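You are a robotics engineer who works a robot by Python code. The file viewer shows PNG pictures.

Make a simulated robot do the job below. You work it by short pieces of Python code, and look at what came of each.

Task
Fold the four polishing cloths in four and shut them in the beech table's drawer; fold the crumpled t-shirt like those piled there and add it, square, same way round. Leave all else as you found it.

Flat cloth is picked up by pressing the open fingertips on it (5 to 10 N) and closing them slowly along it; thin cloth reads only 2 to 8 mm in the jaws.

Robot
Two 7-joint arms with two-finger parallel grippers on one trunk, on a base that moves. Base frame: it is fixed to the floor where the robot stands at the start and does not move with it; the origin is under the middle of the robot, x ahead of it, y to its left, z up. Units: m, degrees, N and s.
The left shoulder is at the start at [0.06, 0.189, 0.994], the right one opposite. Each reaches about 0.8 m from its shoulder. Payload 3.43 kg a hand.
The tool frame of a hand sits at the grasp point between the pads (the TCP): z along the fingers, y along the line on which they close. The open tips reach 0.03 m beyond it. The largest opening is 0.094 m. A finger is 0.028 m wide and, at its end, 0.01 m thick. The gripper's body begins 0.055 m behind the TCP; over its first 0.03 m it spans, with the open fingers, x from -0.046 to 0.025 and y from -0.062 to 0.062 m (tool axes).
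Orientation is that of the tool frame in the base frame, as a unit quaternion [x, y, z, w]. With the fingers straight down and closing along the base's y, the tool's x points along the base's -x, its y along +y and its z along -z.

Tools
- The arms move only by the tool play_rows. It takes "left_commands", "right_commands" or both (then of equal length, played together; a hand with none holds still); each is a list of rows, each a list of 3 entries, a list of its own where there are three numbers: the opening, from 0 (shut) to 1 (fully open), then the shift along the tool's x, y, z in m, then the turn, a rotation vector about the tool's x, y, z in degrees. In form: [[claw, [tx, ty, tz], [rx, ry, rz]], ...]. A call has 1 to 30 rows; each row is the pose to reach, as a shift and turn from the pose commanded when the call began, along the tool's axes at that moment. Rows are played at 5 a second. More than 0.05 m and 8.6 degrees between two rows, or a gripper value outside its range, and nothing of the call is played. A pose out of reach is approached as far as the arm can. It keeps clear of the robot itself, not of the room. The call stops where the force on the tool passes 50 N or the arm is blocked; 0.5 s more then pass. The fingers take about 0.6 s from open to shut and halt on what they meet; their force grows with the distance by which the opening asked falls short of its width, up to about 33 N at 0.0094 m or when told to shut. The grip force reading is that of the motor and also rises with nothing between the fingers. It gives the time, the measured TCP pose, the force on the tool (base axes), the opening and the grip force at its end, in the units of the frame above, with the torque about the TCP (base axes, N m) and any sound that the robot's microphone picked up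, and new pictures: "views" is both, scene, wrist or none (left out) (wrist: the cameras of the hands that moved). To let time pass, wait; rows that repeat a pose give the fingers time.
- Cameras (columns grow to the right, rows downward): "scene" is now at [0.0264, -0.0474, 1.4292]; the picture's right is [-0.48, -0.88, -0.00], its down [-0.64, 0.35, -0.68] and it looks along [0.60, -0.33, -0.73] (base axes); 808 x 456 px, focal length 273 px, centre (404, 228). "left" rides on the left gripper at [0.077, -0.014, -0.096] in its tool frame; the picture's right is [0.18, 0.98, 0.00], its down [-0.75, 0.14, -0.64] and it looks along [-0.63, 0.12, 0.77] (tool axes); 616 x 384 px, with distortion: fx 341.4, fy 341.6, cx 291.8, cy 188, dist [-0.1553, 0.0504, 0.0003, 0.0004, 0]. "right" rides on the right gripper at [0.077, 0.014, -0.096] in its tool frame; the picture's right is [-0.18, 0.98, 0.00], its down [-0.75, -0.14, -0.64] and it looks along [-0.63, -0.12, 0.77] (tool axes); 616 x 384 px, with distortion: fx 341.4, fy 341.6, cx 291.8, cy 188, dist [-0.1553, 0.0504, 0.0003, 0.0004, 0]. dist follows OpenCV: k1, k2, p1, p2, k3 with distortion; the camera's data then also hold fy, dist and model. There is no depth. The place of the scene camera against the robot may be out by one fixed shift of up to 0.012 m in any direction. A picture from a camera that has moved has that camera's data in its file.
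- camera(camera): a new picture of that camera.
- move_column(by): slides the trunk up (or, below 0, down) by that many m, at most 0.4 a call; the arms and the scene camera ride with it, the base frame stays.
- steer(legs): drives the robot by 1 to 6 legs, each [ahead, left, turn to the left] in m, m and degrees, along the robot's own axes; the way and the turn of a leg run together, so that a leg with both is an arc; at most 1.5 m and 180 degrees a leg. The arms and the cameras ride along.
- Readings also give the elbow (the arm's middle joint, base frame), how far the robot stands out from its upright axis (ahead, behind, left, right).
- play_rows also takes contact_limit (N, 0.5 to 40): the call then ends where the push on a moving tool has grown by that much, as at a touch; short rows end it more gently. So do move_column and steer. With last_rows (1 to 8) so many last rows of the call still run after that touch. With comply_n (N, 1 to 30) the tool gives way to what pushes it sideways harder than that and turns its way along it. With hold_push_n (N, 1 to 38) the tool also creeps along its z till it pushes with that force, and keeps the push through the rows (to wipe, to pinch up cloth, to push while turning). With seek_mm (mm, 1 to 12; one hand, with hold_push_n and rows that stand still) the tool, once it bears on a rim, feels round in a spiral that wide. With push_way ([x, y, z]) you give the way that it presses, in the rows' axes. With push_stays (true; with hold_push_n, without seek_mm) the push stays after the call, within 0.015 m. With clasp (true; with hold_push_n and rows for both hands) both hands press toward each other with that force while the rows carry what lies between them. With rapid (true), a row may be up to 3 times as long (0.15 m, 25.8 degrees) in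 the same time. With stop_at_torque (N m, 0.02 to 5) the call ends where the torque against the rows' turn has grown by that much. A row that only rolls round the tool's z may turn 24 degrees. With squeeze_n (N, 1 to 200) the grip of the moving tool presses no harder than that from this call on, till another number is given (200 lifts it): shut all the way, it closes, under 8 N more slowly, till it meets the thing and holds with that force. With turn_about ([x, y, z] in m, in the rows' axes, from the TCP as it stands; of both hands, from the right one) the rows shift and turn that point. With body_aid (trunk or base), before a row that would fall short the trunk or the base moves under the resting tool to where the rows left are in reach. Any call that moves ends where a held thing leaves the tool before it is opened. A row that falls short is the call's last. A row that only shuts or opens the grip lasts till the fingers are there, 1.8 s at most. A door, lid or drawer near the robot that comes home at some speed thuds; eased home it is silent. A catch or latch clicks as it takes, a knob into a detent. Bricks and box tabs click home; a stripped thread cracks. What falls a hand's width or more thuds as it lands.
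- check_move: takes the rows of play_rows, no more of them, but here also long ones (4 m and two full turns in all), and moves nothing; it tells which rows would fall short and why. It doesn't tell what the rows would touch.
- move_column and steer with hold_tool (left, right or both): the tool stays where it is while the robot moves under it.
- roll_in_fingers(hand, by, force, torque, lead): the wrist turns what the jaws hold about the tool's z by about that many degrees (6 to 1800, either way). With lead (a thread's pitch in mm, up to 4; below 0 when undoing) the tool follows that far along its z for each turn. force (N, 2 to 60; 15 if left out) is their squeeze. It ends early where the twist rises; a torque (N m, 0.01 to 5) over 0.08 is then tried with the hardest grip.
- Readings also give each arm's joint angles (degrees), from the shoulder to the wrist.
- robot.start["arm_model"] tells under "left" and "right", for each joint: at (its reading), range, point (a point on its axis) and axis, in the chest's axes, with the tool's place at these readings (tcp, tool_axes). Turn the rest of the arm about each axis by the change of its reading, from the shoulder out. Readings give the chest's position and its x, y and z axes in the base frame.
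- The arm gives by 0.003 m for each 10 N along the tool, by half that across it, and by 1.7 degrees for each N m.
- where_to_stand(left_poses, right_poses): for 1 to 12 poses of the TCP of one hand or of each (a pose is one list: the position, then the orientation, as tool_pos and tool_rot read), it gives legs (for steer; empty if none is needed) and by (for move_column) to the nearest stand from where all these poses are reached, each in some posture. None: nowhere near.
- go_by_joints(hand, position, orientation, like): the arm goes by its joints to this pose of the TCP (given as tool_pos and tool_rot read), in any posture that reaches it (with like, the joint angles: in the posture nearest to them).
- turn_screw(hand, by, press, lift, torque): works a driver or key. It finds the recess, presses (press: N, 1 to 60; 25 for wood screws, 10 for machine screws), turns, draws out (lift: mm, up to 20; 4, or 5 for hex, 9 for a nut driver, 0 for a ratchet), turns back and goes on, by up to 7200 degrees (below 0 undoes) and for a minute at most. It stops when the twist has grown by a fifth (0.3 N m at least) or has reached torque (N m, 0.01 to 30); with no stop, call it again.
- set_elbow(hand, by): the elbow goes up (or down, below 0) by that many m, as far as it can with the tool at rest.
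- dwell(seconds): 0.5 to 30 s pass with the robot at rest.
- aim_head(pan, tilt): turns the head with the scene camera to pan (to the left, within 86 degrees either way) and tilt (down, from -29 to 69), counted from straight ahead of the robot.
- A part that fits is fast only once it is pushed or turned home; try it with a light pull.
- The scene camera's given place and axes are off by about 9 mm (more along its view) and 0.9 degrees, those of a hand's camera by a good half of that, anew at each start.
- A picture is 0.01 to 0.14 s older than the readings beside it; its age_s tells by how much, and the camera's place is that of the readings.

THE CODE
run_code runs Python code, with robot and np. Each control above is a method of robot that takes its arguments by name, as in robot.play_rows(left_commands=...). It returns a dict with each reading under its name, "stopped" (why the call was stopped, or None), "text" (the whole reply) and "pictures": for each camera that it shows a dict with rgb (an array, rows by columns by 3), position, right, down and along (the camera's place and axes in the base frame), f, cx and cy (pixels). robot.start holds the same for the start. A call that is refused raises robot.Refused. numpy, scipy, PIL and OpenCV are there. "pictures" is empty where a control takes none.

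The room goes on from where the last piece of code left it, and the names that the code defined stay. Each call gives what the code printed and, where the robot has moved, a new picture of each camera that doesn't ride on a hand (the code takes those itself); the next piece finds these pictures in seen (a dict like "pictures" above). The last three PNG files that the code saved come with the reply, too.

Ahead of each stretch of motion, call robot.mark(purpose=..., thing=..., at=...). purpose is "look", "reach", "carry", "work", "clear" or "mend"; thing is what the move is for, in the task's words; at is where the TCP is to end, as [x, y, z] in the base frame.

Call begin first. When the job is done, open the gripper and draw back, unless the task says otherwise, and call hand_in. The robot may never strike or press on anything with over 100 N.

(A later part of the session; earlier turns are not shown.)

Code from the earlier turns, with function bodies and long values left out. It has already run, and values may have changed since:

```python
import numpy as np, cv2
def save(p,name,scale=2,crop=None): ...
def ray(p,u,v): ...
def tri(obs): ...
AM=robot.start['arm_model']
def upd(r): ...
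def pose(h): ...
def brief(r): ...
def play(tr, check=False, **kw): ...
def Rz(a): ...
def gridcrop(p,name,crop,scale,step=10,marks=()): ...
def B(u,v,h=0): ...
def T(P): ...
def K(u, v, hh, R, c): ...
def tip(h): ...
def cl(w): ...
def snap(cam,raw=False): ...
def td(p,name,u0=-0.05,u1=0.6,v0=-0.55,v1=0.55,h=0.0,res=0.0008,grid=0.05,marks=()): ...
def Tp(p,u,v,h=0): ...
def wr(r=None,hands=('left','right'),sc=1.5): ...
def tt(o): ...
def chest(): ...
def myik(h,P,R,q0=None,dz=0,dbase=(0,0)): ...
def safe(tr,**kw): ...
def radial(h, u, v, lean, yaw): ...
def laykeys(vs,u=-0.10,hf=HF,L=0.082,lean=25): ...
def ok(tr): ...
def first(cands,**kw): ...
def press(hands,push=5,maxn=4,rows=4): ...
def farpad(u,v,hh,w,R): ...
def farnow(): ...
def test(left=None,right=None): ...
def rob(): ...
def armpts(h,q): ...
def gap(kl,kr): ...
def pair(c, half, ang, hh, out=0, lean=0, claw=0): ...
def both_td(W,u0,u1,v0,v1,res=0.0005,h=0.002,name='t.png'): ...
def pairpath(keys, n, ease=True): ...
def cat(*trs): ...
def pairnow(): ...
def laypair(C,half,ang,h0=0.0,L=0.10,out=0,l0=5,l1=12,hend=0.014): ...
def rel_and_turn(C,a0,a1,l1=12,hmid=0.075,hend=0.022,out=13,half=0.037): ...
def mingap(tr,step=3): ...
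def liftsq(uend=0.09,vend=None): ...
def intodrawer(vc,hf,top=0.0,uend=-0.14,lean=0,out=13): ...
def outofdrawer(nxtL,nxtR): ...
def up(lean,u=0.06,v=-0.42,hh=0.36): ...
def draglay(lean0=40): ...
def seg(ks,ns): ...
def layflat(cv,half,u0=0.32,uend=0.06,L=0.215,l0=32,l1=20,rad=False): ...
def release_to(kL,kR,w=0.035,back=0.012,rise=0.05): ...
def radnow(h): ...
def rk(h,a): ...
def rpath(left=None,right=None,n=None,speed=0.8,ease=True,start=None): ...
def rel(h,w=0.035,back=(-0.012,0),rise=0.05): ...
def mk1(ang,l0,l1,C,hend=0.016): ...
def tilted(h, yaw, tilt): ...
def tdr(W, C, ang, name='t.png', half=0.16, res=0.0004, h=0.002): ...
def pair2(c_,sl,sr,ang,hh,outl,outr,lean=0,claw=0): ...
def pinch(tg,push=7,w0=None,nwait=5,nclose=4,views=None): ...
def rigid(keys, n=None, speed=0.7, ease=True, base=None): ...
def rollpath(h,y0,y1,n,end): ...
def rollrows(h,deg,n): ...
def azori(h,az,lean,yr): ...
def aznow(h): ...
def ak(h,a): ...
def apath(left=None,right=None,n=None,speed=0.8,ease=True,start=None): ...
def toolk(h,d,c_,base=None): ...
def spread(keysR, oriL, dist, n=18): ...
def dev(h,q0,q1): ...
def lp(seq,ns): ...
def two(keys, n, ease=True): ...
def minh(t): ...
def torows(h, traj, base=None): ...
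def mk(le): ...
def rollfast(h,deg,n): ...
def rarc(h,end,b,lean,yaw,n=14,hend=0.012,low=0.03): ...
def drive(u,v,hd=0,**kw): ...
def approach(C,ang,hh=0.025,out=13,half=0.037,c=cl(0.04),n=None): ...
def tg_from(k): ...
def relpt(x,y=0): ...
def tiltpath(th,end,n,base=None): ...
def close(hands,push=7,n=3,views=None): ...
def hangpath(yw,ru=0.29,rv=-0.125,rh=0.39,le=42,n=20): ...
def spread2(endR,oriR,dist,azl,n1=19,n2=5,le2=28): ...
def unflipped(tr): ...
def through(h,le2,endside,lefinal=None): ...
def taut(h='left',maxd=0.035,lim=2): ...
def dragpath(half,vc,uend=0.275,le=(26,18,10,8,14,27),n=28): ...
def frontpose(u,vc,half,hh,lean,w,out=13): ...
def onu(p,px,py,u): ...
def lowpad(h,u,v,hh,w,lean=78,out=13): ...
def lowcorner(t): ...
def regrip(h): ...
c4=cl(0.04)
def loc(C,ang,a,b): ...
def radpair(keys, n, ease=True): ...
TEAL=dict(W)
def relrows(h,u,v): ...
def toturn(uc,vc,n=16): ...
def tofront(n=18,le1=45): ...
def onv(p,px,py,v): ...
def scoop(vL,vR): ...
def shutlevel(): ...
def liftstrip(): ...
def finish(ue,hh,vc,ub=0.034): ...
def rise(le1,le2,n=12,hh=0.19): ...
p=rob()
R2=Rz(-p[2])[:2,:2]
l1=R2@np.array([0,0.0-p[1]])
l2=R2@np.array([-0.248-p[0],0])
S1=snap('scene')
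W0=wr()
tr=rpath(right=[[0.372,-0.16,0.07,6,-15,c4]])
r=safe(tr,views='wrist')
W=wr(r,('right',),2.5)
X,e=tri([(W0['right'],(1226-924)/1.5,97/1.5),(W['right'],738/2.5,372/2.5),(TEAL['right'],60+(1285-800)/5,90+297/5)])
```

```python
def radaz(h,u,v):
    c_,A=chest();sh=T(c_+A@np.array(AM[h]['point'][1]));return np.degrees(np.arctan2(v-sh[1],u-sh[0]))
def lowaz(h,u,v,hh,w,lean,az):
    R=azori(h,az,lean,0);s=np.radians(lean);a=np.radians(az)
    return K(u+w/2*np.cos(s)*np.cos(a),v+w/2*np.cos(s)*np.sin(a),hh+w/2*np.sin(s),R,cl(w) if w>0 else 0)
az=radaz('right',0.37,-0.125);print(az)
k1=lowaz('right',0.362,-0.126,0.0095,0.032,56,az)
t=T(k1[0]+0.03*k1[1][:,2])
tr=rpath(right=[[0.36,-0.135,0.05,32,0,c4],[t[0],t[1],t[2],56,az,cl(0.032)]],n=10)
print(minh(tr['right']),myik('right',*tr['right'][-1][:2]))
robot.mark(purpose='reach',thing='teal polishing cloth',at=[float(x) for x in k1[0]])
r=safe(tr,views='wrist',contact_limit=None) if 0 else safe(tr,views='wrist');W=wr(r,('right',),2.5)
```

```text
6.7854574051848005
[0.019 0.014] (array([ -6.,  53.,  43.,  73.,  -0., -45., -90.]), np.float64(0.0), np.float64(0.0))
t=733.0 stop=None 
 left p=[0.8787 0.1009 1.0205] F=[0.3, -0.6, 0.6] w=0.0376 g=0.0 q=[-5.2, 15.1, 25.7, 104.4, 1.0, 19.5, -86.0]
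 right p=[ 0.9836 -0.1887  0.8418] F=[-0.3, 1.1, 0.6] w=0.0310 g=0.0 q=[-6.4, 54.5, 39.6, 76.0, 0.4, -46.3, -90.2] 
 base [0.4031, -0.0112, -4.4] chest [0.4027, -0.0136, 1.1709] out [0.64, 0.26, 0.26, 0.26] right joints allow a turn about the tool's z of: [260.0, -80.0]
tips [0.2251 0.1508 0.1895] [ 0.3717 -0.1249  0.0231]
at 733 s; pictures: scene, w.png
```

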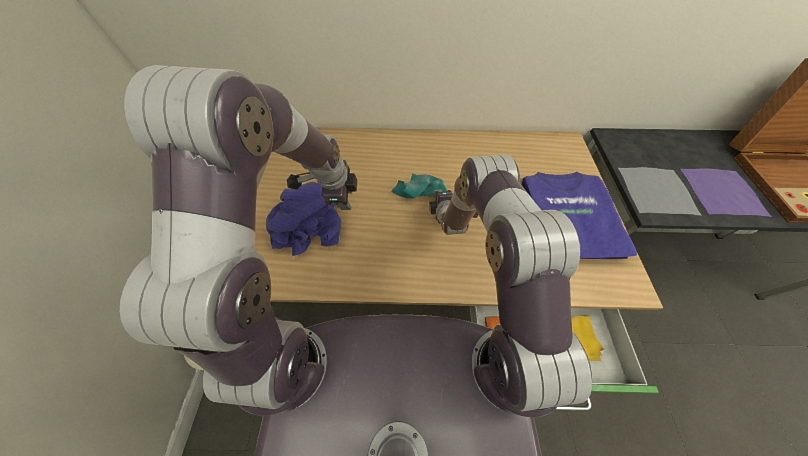

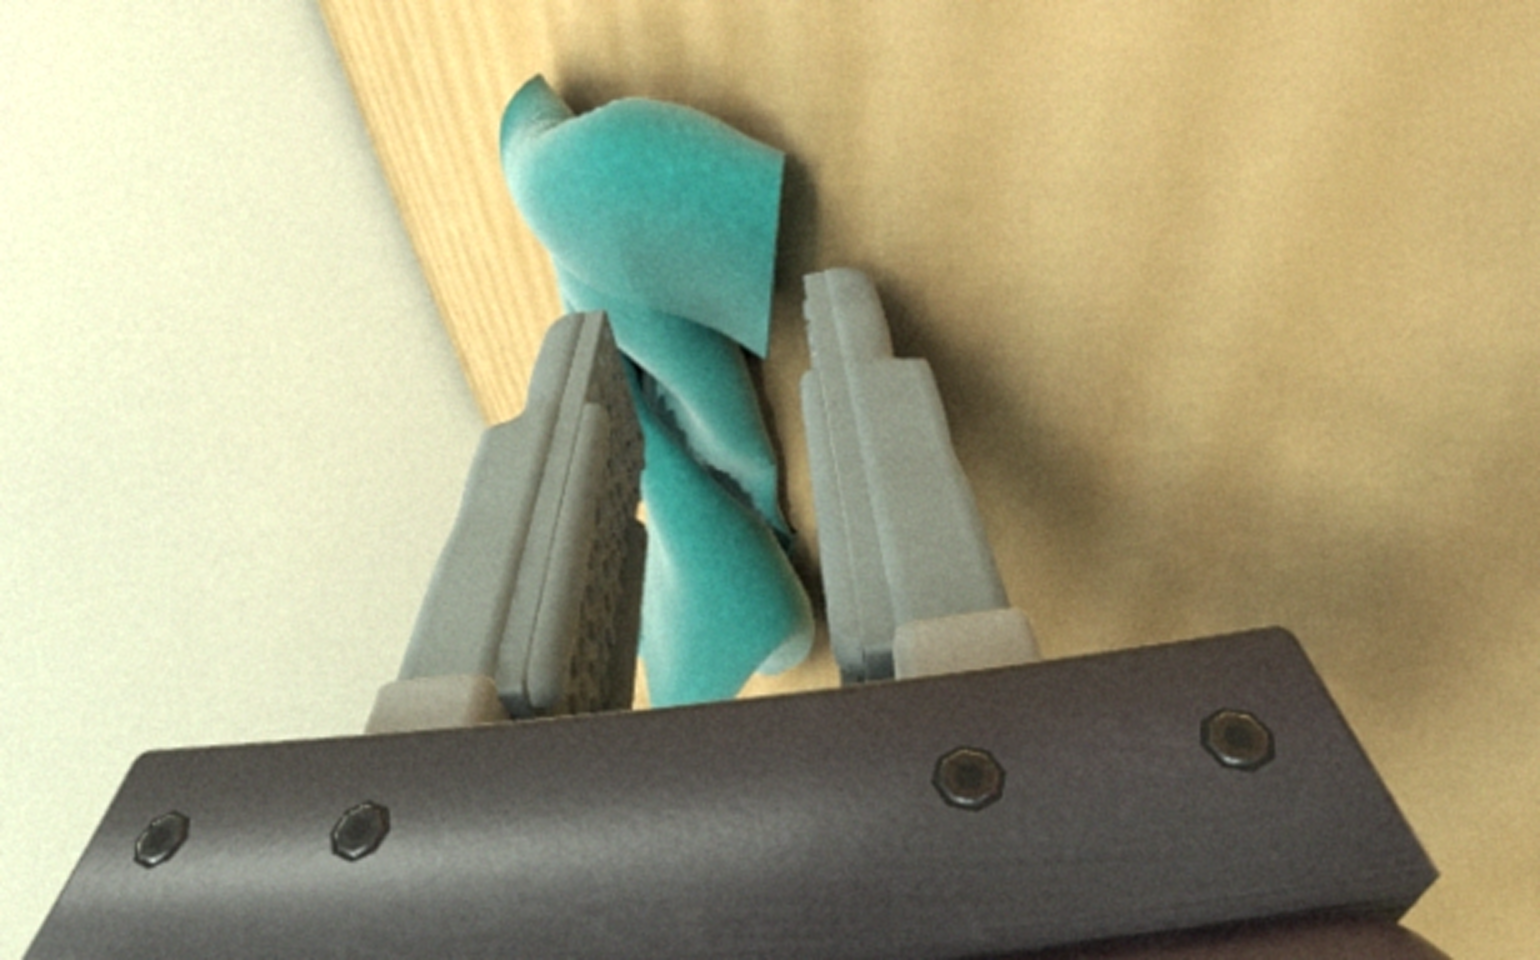

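```python
ks=[lowaz('right',u,-0.125+ (u-0.362)*0.1,hh,0.032,56,az) for u,hh in[(0.366,0.008),(0.372,0.0078),(0.378,0.0078),(0.384,0.0082),(0.389,0.009)]]
r=safe({'right':ks},views='wrist');W=wr(r,('right',),2.5)
```

```text
t=734.7 stop=None 
 left p=[0.8785 0.101  1.0206] F=[0.1, -0.7, 0.5] w=0.0376 g=0.1 q=[-5.2, 15.1, 25.7, 104.4, 1.0, 19.5, -86.0]
 right p=[ 1.0094 -0.187   0.8406] F=[-0.4, 0.9, 0.3] w=0.0310 g=0.0 q=[-6.3, 58.0, 36.2, 71.2, 0.0, -41.6, -89.5] 
 base [0.4031, -0.0112, -4.3] chest [0.4025, -0.0135, 1.1709] out [0.66, 0.26, 0.26, 0.26] right joints allow a turn about the tool's z of: [260.0, -80.0]
tips [0.2249 0.1508 0.1896] [ 0.3973 -0.1208  0.0219]
at 735 s; pictures: scene, w.png
```

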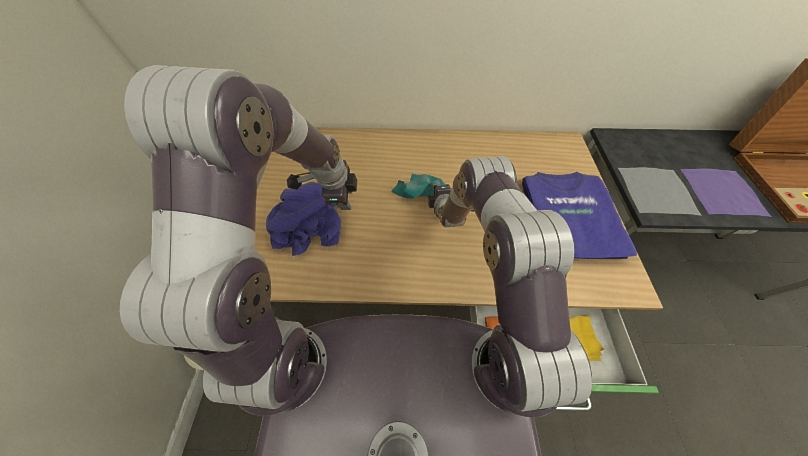

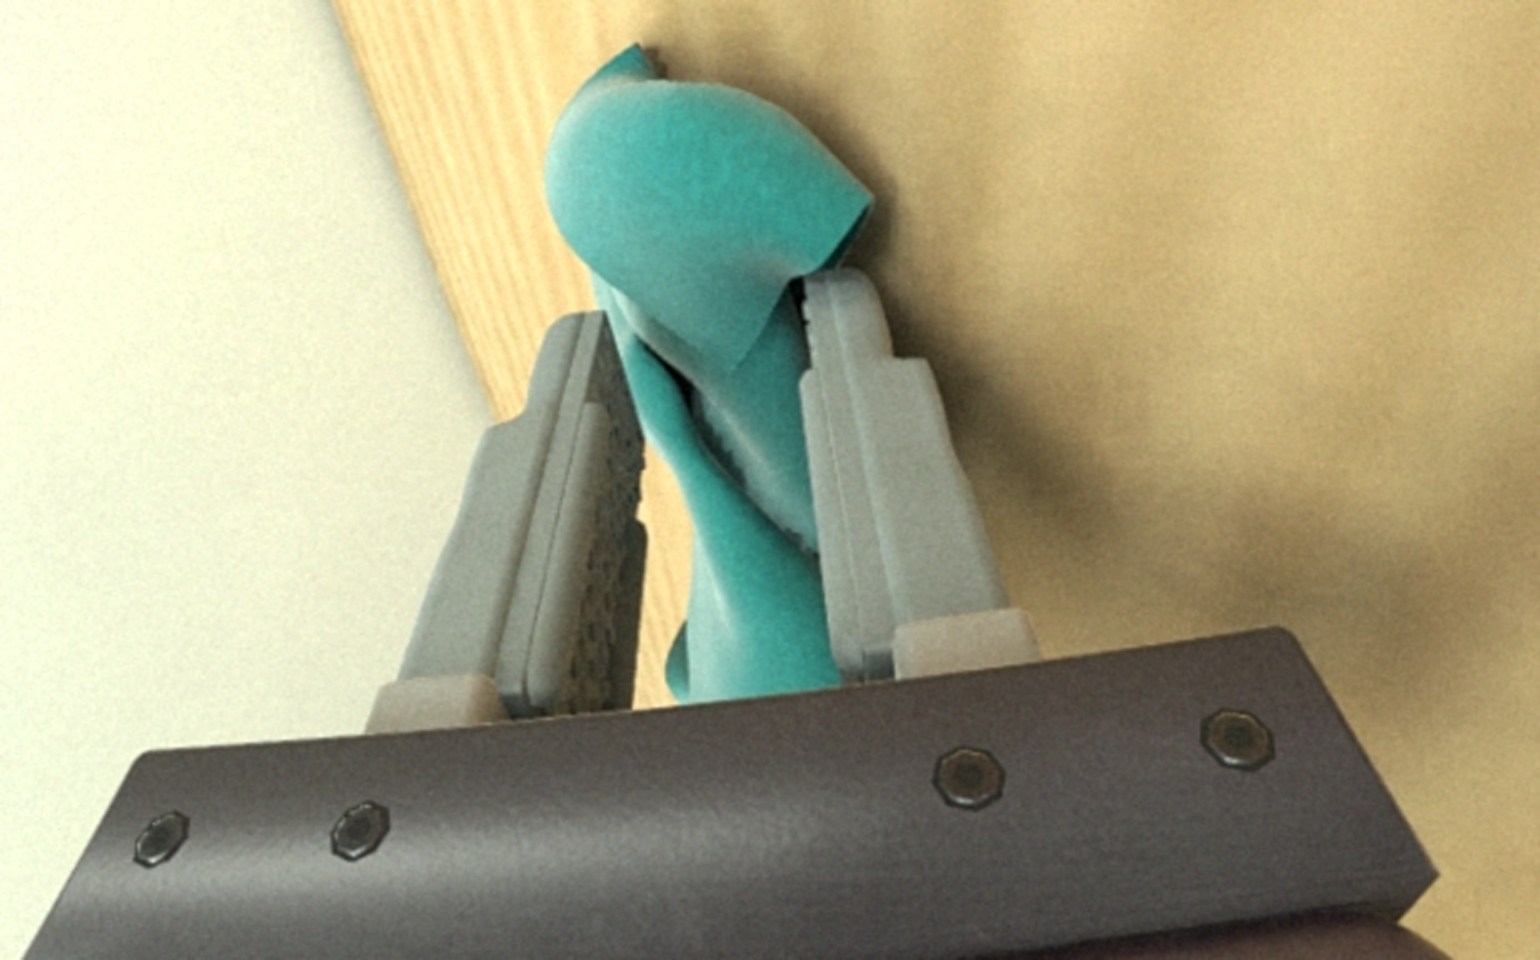

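```python
def intool(h,p,px,py,xs=(-0.014,-0.007,0,0.007,0.014)):
    o,d=ray(p,px,py);P,R=pose(h);o=R.T@(o-P);d=R.T@d
    return [np.round(o+d*(x-o[0])/d[0],4) for x in xs]
for px in [(737,370),(790,280),(660,335)]:
    pts=intool('right',W['right'],px[0]/2.5,px[1]/2.5);P,R=pose('right');print(px,pts,[T(P+R@q) for q in pts])
L=snap('left');save(L,'a.png',5,(280,90,440,260))
```

```text
(737, 370) [array([-0.014 ,  0.0012,  0.0456]), array([-0.007 ,  0.0023,  0.0348]), array([0.    , 0.0035, 0.0239]), array([0.007 , 0.0046, 0.013 ]), array([0.014 , 0.0058, 0.0021])] [array([ 0.4078, -0.1054,  0.0123]), array([ 0.3991, -0.1135,  0.0173]), array([ 0.3903, -0.1217,  0.0224]), array([ 0.3815, -0.1298,  0.0275]), array([ 0.3727, -0.1379,  0.0325])]
(790, 280) [array([-0.014 ,  0.0137,  0.0793]), array([-0.007 ,  0.0138,  0.0658]), array([0.    , 0.014 , 0.0523]), array([0.007 , 0.0142, 0.0389]), array([0.014 , 0.0144, 0.0254])] [array([ 0.4286, -0.1027, -0.0169]), array([ 0.4183, -0.1111, -0.0095]), array([ 0.4079, -0.1194, -0.0022]), array([ 0.3975, -0.1277,  0.0051]), array([ 0.3871, -0.136 ,  0.0124])]
(660, 335) [array([-0.014 , -0.0155,  0.0641]), array([-0.007 , -0.013 ,  0.0518]), array([ 0.    , -0.0106,  0.0395]), array([ 0.007 , -0.0081,  0.0272]), array([ 0.014 , -0.0057,  0.0149])] [array([ 0.4323, -0.1026,  0.0158]), array([ 0.4216, -0.1109,  0.0206]), array([ 0.411 , -0.1192,  0.0254]), array([ 0.4003, -0.1276,  0.0301]), array([ 0.3896, -0.1359,  0.0349])]
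at 739 s; pictures: a.png
```

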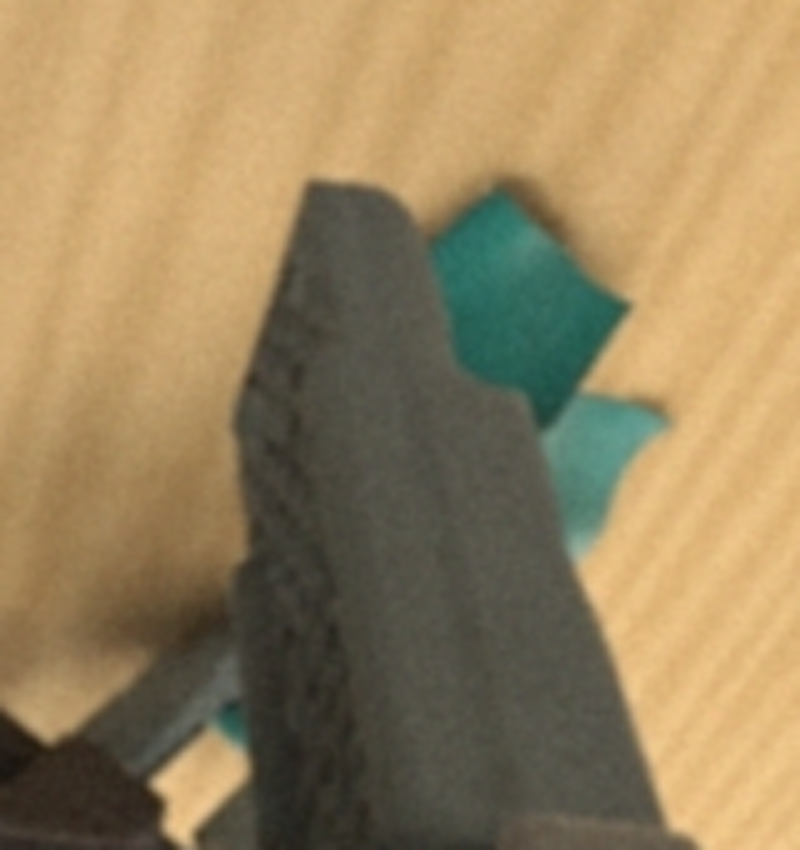

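```python
ks=[lowaz('right',u,v,hh,0.032,56,az) for u,v,hh in[(0.389,-0.119,0.0085),(0.391,-0.116,0.0085),(0.396,-0.115,0.0095)]]
r=safe({'right':ks},views='wrist');W=wr(r,('right',),2.5)
```

```text
t=743.3 stop=None 
 left p=[0.8787 0.101  1.0205] F=[0.0, -0.7, 0.4] w=0.0376 g=0.1 q=[-5.2, 15.1, 25.7, 104.4, 1.0, 19.5, -86.0]
 right p=[ 1.0169 -0.1807  0.841 ] F=[-0.2, 1.1, 0.4] w=0.0310 g=0.0 q=[-7.3, 58.9, 35.2, 69.8, 1.7, -40.0, -90.7] 
 base [0.4031, -0.0112, -4.4] chest [0.4027, -0.0134, 1.1707] out [0.67, 0.26, 0.26, 0.26] right joints allow a turn about the tool's z of: [260.0, -80.0]
tips [0.2251 0.1509 0.1895] [ 0.4042 -0.1141  0.0222]
at 743 s; pictures: scene, w.png
```

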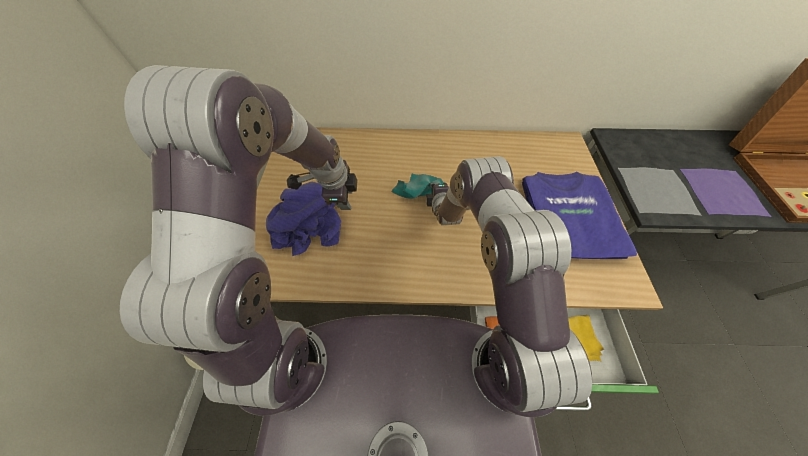

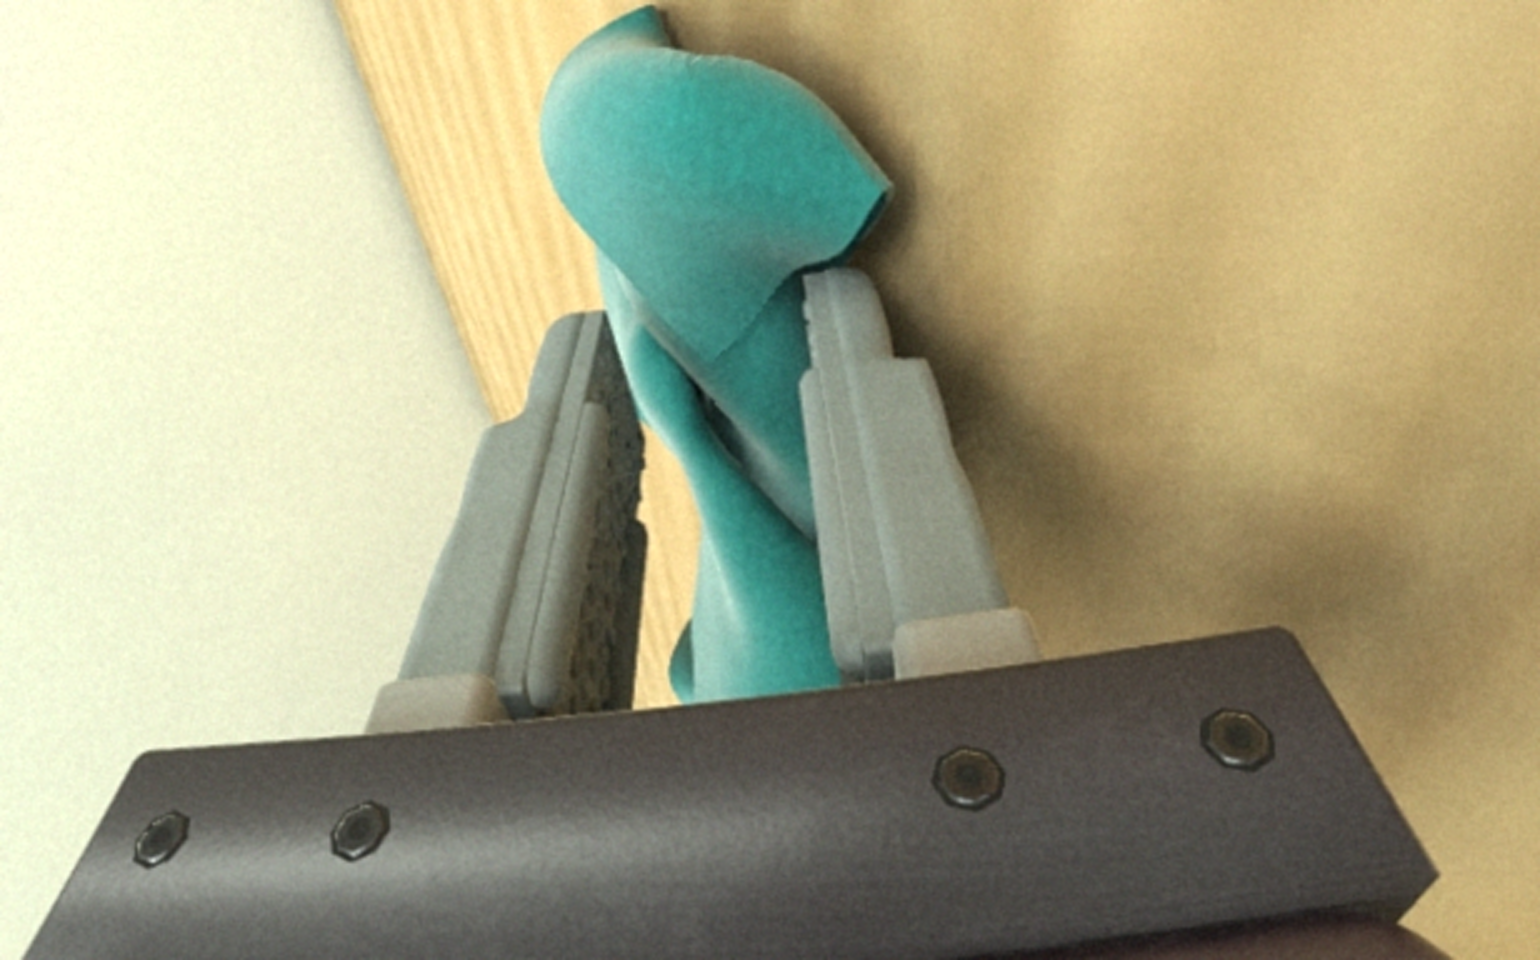

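```python
ks=[lowaz('right',0.396,v,hh,0.034,le,az) for v,hh,le in[(-0.116,0.009,50),(-0.117,0.0085,43),(-0.118,0.008,36),(-0.119,0.0075,29),(-0.119,0.007,24)]]
r=safe({'right':ks},views='wrist');W=wr(r,('right',),2.5)
```

```text
t=744.7 stop=None 
 left p=[0.8787 0.1011 1.0204] F=[0.1, -0.8, 0.3] w=0.0376 g=0.1 q=[-5.2, 13.1, 30.1, 101.7, 1.0, 19.8, -86.0]
 right p=[ 1.0376 -0.184   0.8443] F=[-0.3, 0.9, 0.5] w=0.0310 g=0.0 q=[-6.6, 72.7, 3.6, 65.9, -0.9, 14.0, -88.8] 
 base [0.4031, -0.0112, -4.4] chest [0.403, -0.0135, 1.174] out [0.68, 0.26, 0.26, 0.26] right joints allow a turn about the tool's z of: [260.0, -80.0]
tips [0.2251 0.151  0.1894] [ 0.4124 -0.117   0.0148]
at 745 s; pictures: scene, w.png
```

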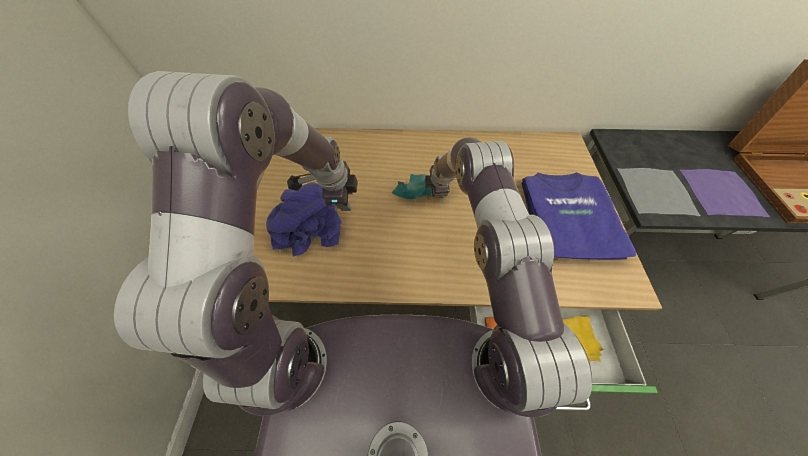

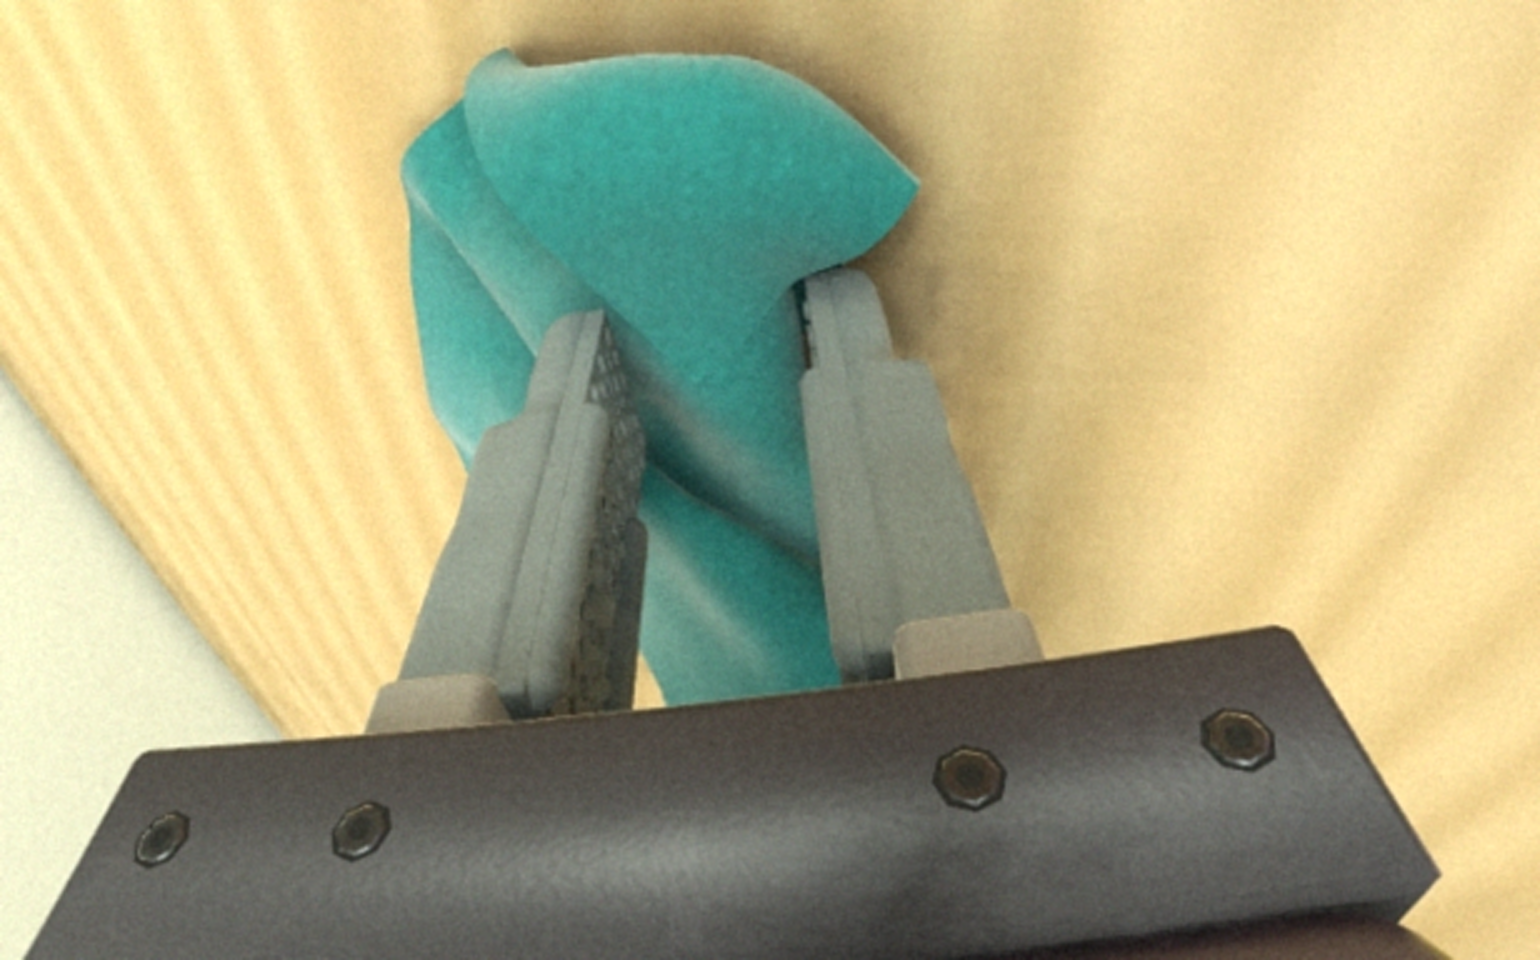

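```python
P,R=pose('right')
rows=[(P+R@np.array([x,y,z]),R,c_) for x,y,z,c_ in[(0.001,0.001,-0.001,cl(0.022)),(0.002,0.002,-0.0015,cl(0.013)),(0.003,0.003,-0.002,0),(0.003,0.0035,-0.002,0),(0.003,0.004,-0.002,0)]]
r=play({'right':rows},views='wrist');brief(r);W=wr(r,('right',),2.5)
```

```text
t=746.0 stop=None 
 left p=[0.8787 0.101  1.0205] F=[0.1, -0.7, 0.2] w=0.0376 g=0.0 q=[-5.2, 13.1, 30.1, 101.7, 1.0, 19.8, -86.0]
 right p=[ 1.0326 -0.1874  0.8441] F=[0.0, 0.9, 0.5] w=0.0033 g=4.3 q=[-6.3, 71.4, 4.5, 67.6, -0.6, 12.2, -89.5] 
 base [0.4031, -0.0112, -4.4] chest [0.4029, -0.0136, 1.174] out [0.67, 0.26, 0.26, 0.26] right joints allow a turn about the tool's z of: [260.0, -80.0]
at 746 s; pictures: scene, w.png
```

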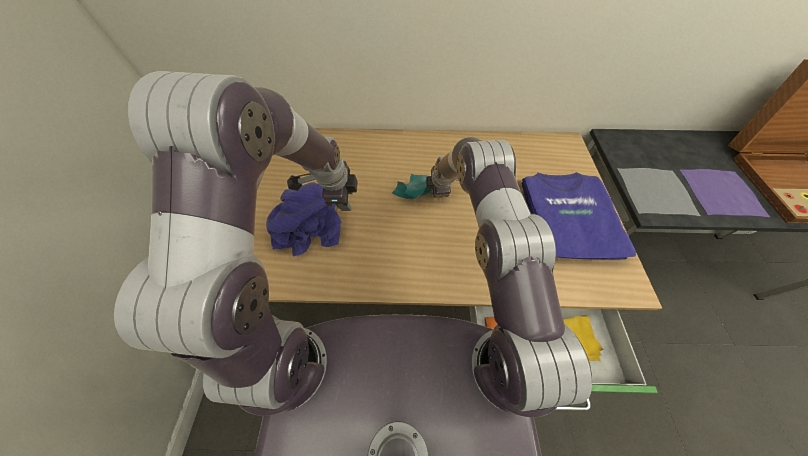

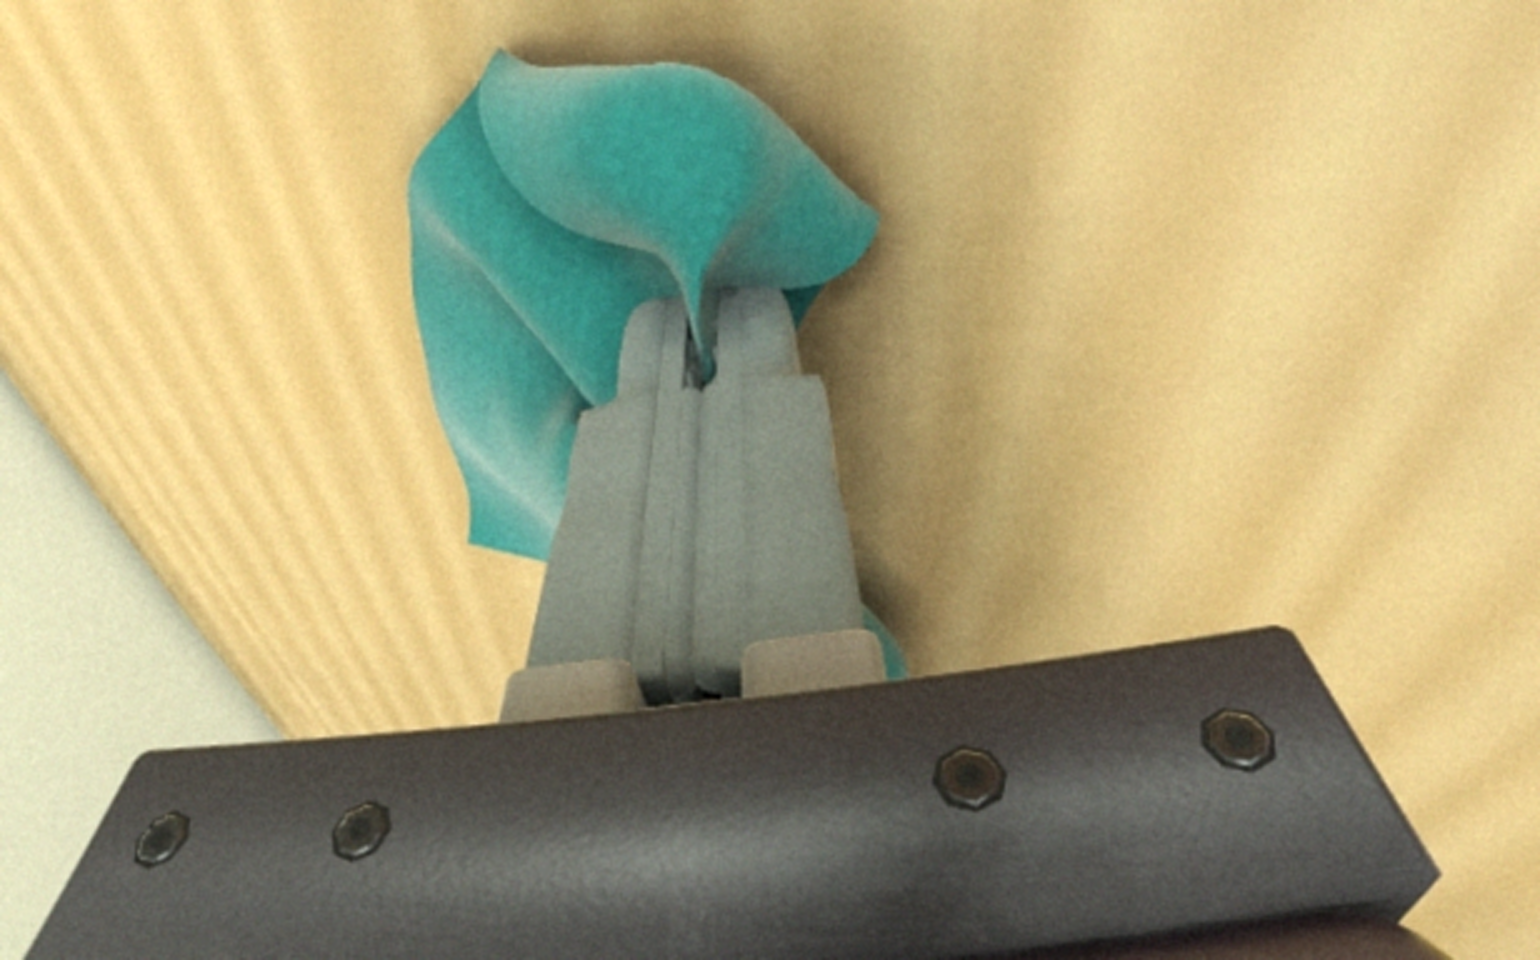

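```python
r=regrip('right')
tr=rpath(right=[[0.39,-0.125,0.10,24,5,0],[0.33,-0.10,0.24,28,0,0],[0.26,-0.07,0.37,36,0,0]],left=[[0.2,0.17,0.2,25,20,c4],[0.17,0.18,0.22,45,45,cl(0.03)]],n=18)
print(mingap(tr))
robot.mark(purpose='work',thing='teal polishing cloth (spread it)',at=[float(x) for x in tr['right'][-1][0]])
r=safe({'right':tr['right']});robot.dwell(seconds=1.0);W=wr();S1=snap('scene');gridcrop(S1,'s.png',(370,130,490,260),8)
```

```text
t=747.2 stop=None 
 left p=[0.8787 0.101  1.0205] F=[0.1, -0.7, 0.2] w=0.0376 g=0.0 q=[-5.2, 13.1, 30.1, 101.7, 1.0, 19.8, -86.0]
 right p=[ 1.0325 -0.1881  0.8438] F=[-0.3, 0.9, 0.5] w=0.0023 g=32.9 q=[-6.2, 71.5, 4.5, 67.6, -0.4, 12.4, -89.7] 
 base [0.4031, -0.0112, -4.4] chest [0.4028, -0.0136, 1.174] out [0.67, 0.26, 0.26, 0.26] right joints allow a turn about the tool's z of: [260.0, -80.0]
0.206
t=751.3 stop=None 
 left p=[0.8785 0.101  1.0207] F=[0.2, -0.5, 0.3] w=0.0376 g=0.0 q=[-5.2, 13.4, 30.0, 101.4, 1.0, 20.0, -86.0]
 right p=[ 0.8846 -0.1269  1.1979] F=[-0.5, 1.1, 0.1] w=0.0023 g=32.5 q=[-14.5, 6.4, 3.3, 113.3, 0.6, 21.1, -75.3] 
 base [0.4031, -0.0112, -4.4] chest [0.4013, -0.0135, 1.1741] out [0.52, 0.26, 0.26, 0.27] right joints allow a turn about the tool's z of: [250.0, -100.0]
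tips [0.2249 0.1508 0.1897] [ 0.2599 -0.0702  0.3716]
at 753 s; pictures: scene, w.png, s.png
```

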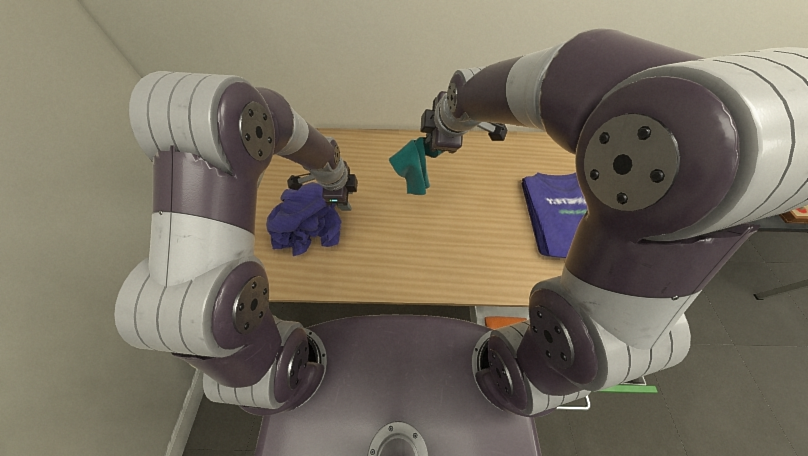

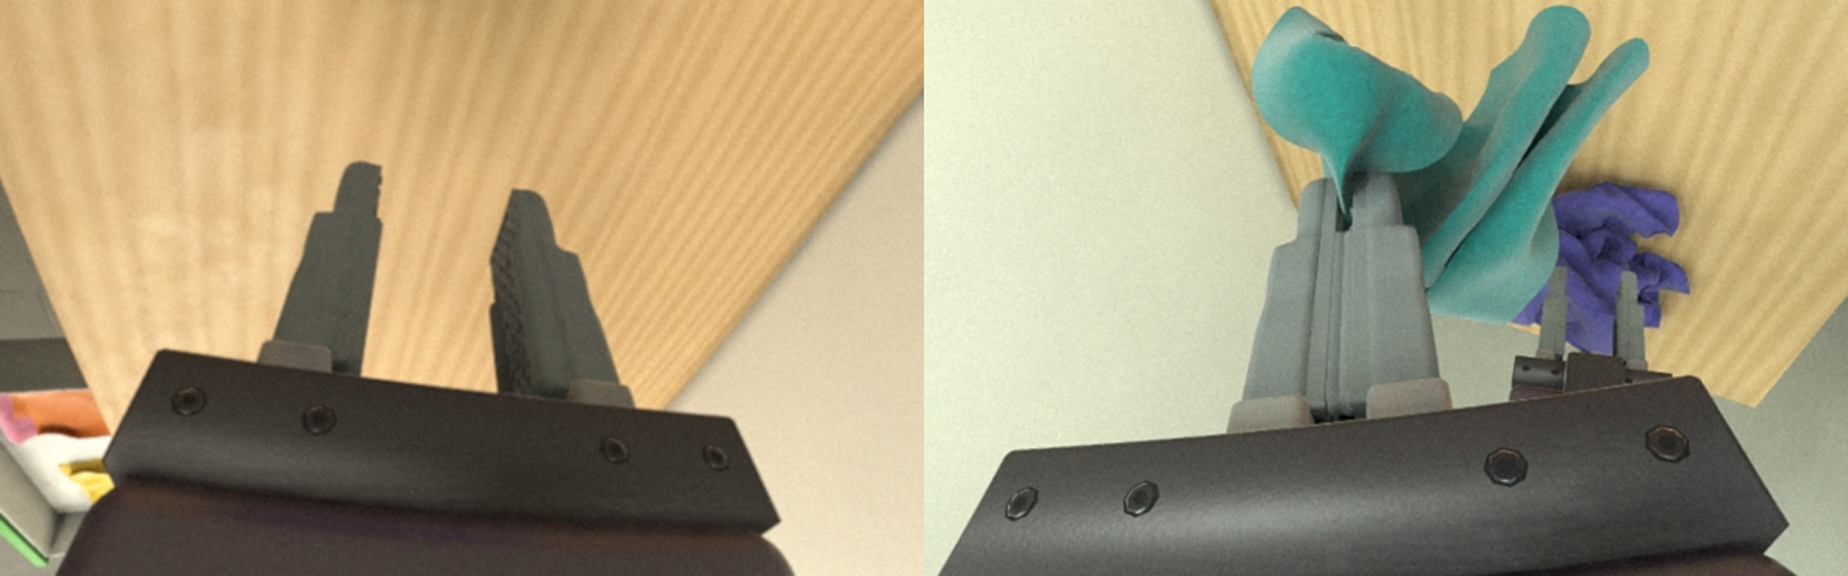

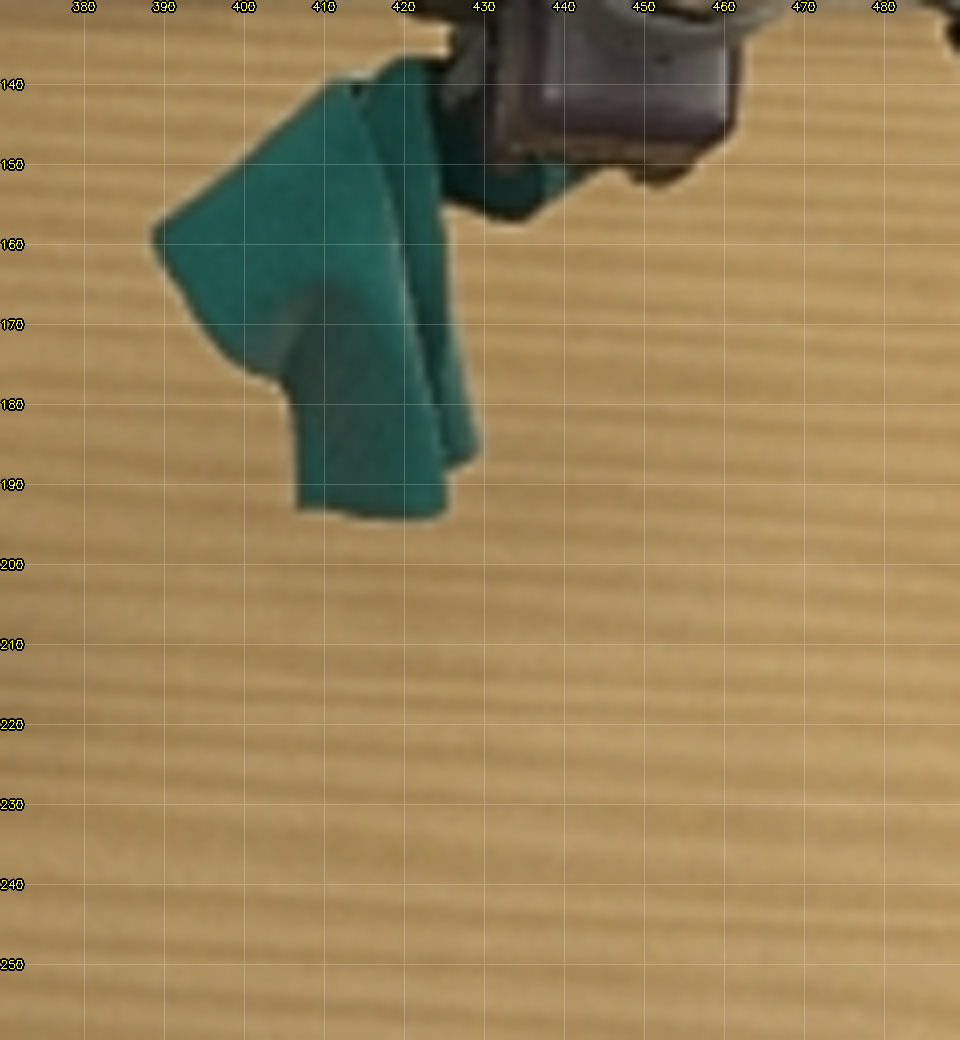

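```python
for s,w in [((389,158),(1519,322)),((424,194),(1640,42)),((428,187),(1565,10)),((406,177),(1556,230)),((422,186),(1490,72))]:
    X,e=tri([(S1,*s),(W['right'],(w[0]-924)/1.5,w[1]/1.5)]);print(s,T(X),e)
save(W['right'],'a.png',4,(200,0,520,240))
print(radnow('left'),aznow('left'))
```

```text
(389, 158) [0.2328 0.0256 0.3323] [array([0.9, 3.1]), array([-9.7,  5.4])]
(424, 194) [ 0.2104 -0.0602  0.238 ] [array([0.3, 0.3]), array([-1.4,  1.4])]
(428, 187) [ 0.2412 -0.0706  0.2319] [array([-0.3, -0.4]), array([ 1.5, -1.5])]
(406, 177) [ 0.2199 -0.0108  0.2979] [array([-0.6, -1.5]), array([ 5.7, -3.4])]
(422, 186) [ 0.2623 -0.0492  0.2323] [array([-2.4, -5.6]), array([ 20.1, -13.9])]
[np.float64(0.22486043285084287), np.float64(0.15084628109824708), np.float64(0.1897480938568838), np.float64(15.188476833747456), np.float64(0.3665361255865461), np.float64(0.4108108108108108)] [np.float64(0.22486043285084287), np.float64(0.15084628109824708), np.float64(0.1897480938568838), np.float64(-5.63326947013619), np.float64(15.189716233989467), np.float64(5.973655992589889), np.float64(0.4108108108108108)]
at 753 s; pictures: a.png
```

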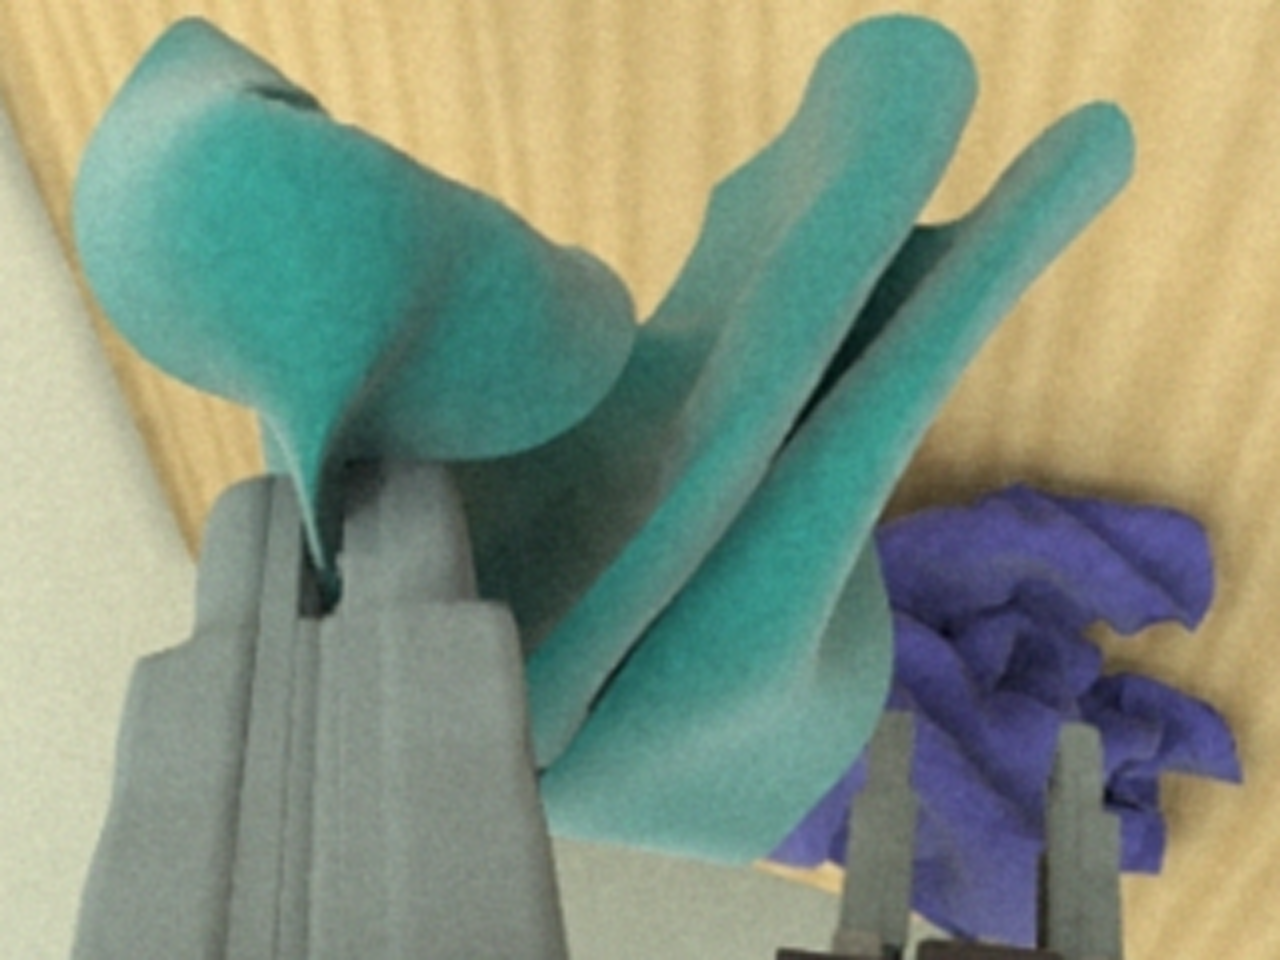

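```python
c25=cl(0.028)
tr=apath(left=[[0.22,0.14,0.21,-40,42,45,c4],[0.215,0.10,0.24,-78,72,90,c25]],n=14)
print(ok(tr),myik('left',*tr['left'][-1][:2]),minh(tr['left']))
robot.mark(purpose='reach',thing='teal polishing cloth (a free corner)',at=[float(x) for x in tr['left'][-1][0]])
r=safe(tr,views='wrist');W=wr(r,sc=2);S1=snap('scene');gridcrop(S1,'s.png',(330,130,470,240),8)
```

```text
(False, 'left hand would fall short: row 10, 11, 12, 13, 14 (row 10: joint 6, 7 at its end (1 is at the shoulder); short by 0.001 m and 4.0 degrees; another posture of the arm reaches the last pose; with body_aid the robot looks for a place from which the rows are in reach)') (array([  14.,   44.,  -12.,  128.,   83.,   55., -159.]), np.float64(0.0134), np.float64(18.9)) [0.184 0.188]
NOT PLAYED: left hand would fall short: row 10, 11, 12, 13, 14 (row 10: joint 6, 7 at its end (1 is at the shoulder); short by 0.001 m and 4.0 degrees; another posture of the arm reaches the last pose; with body_aid the robot looks for a place from which the rows are in reach)
at 753 s; pictures: scene, s.png
```

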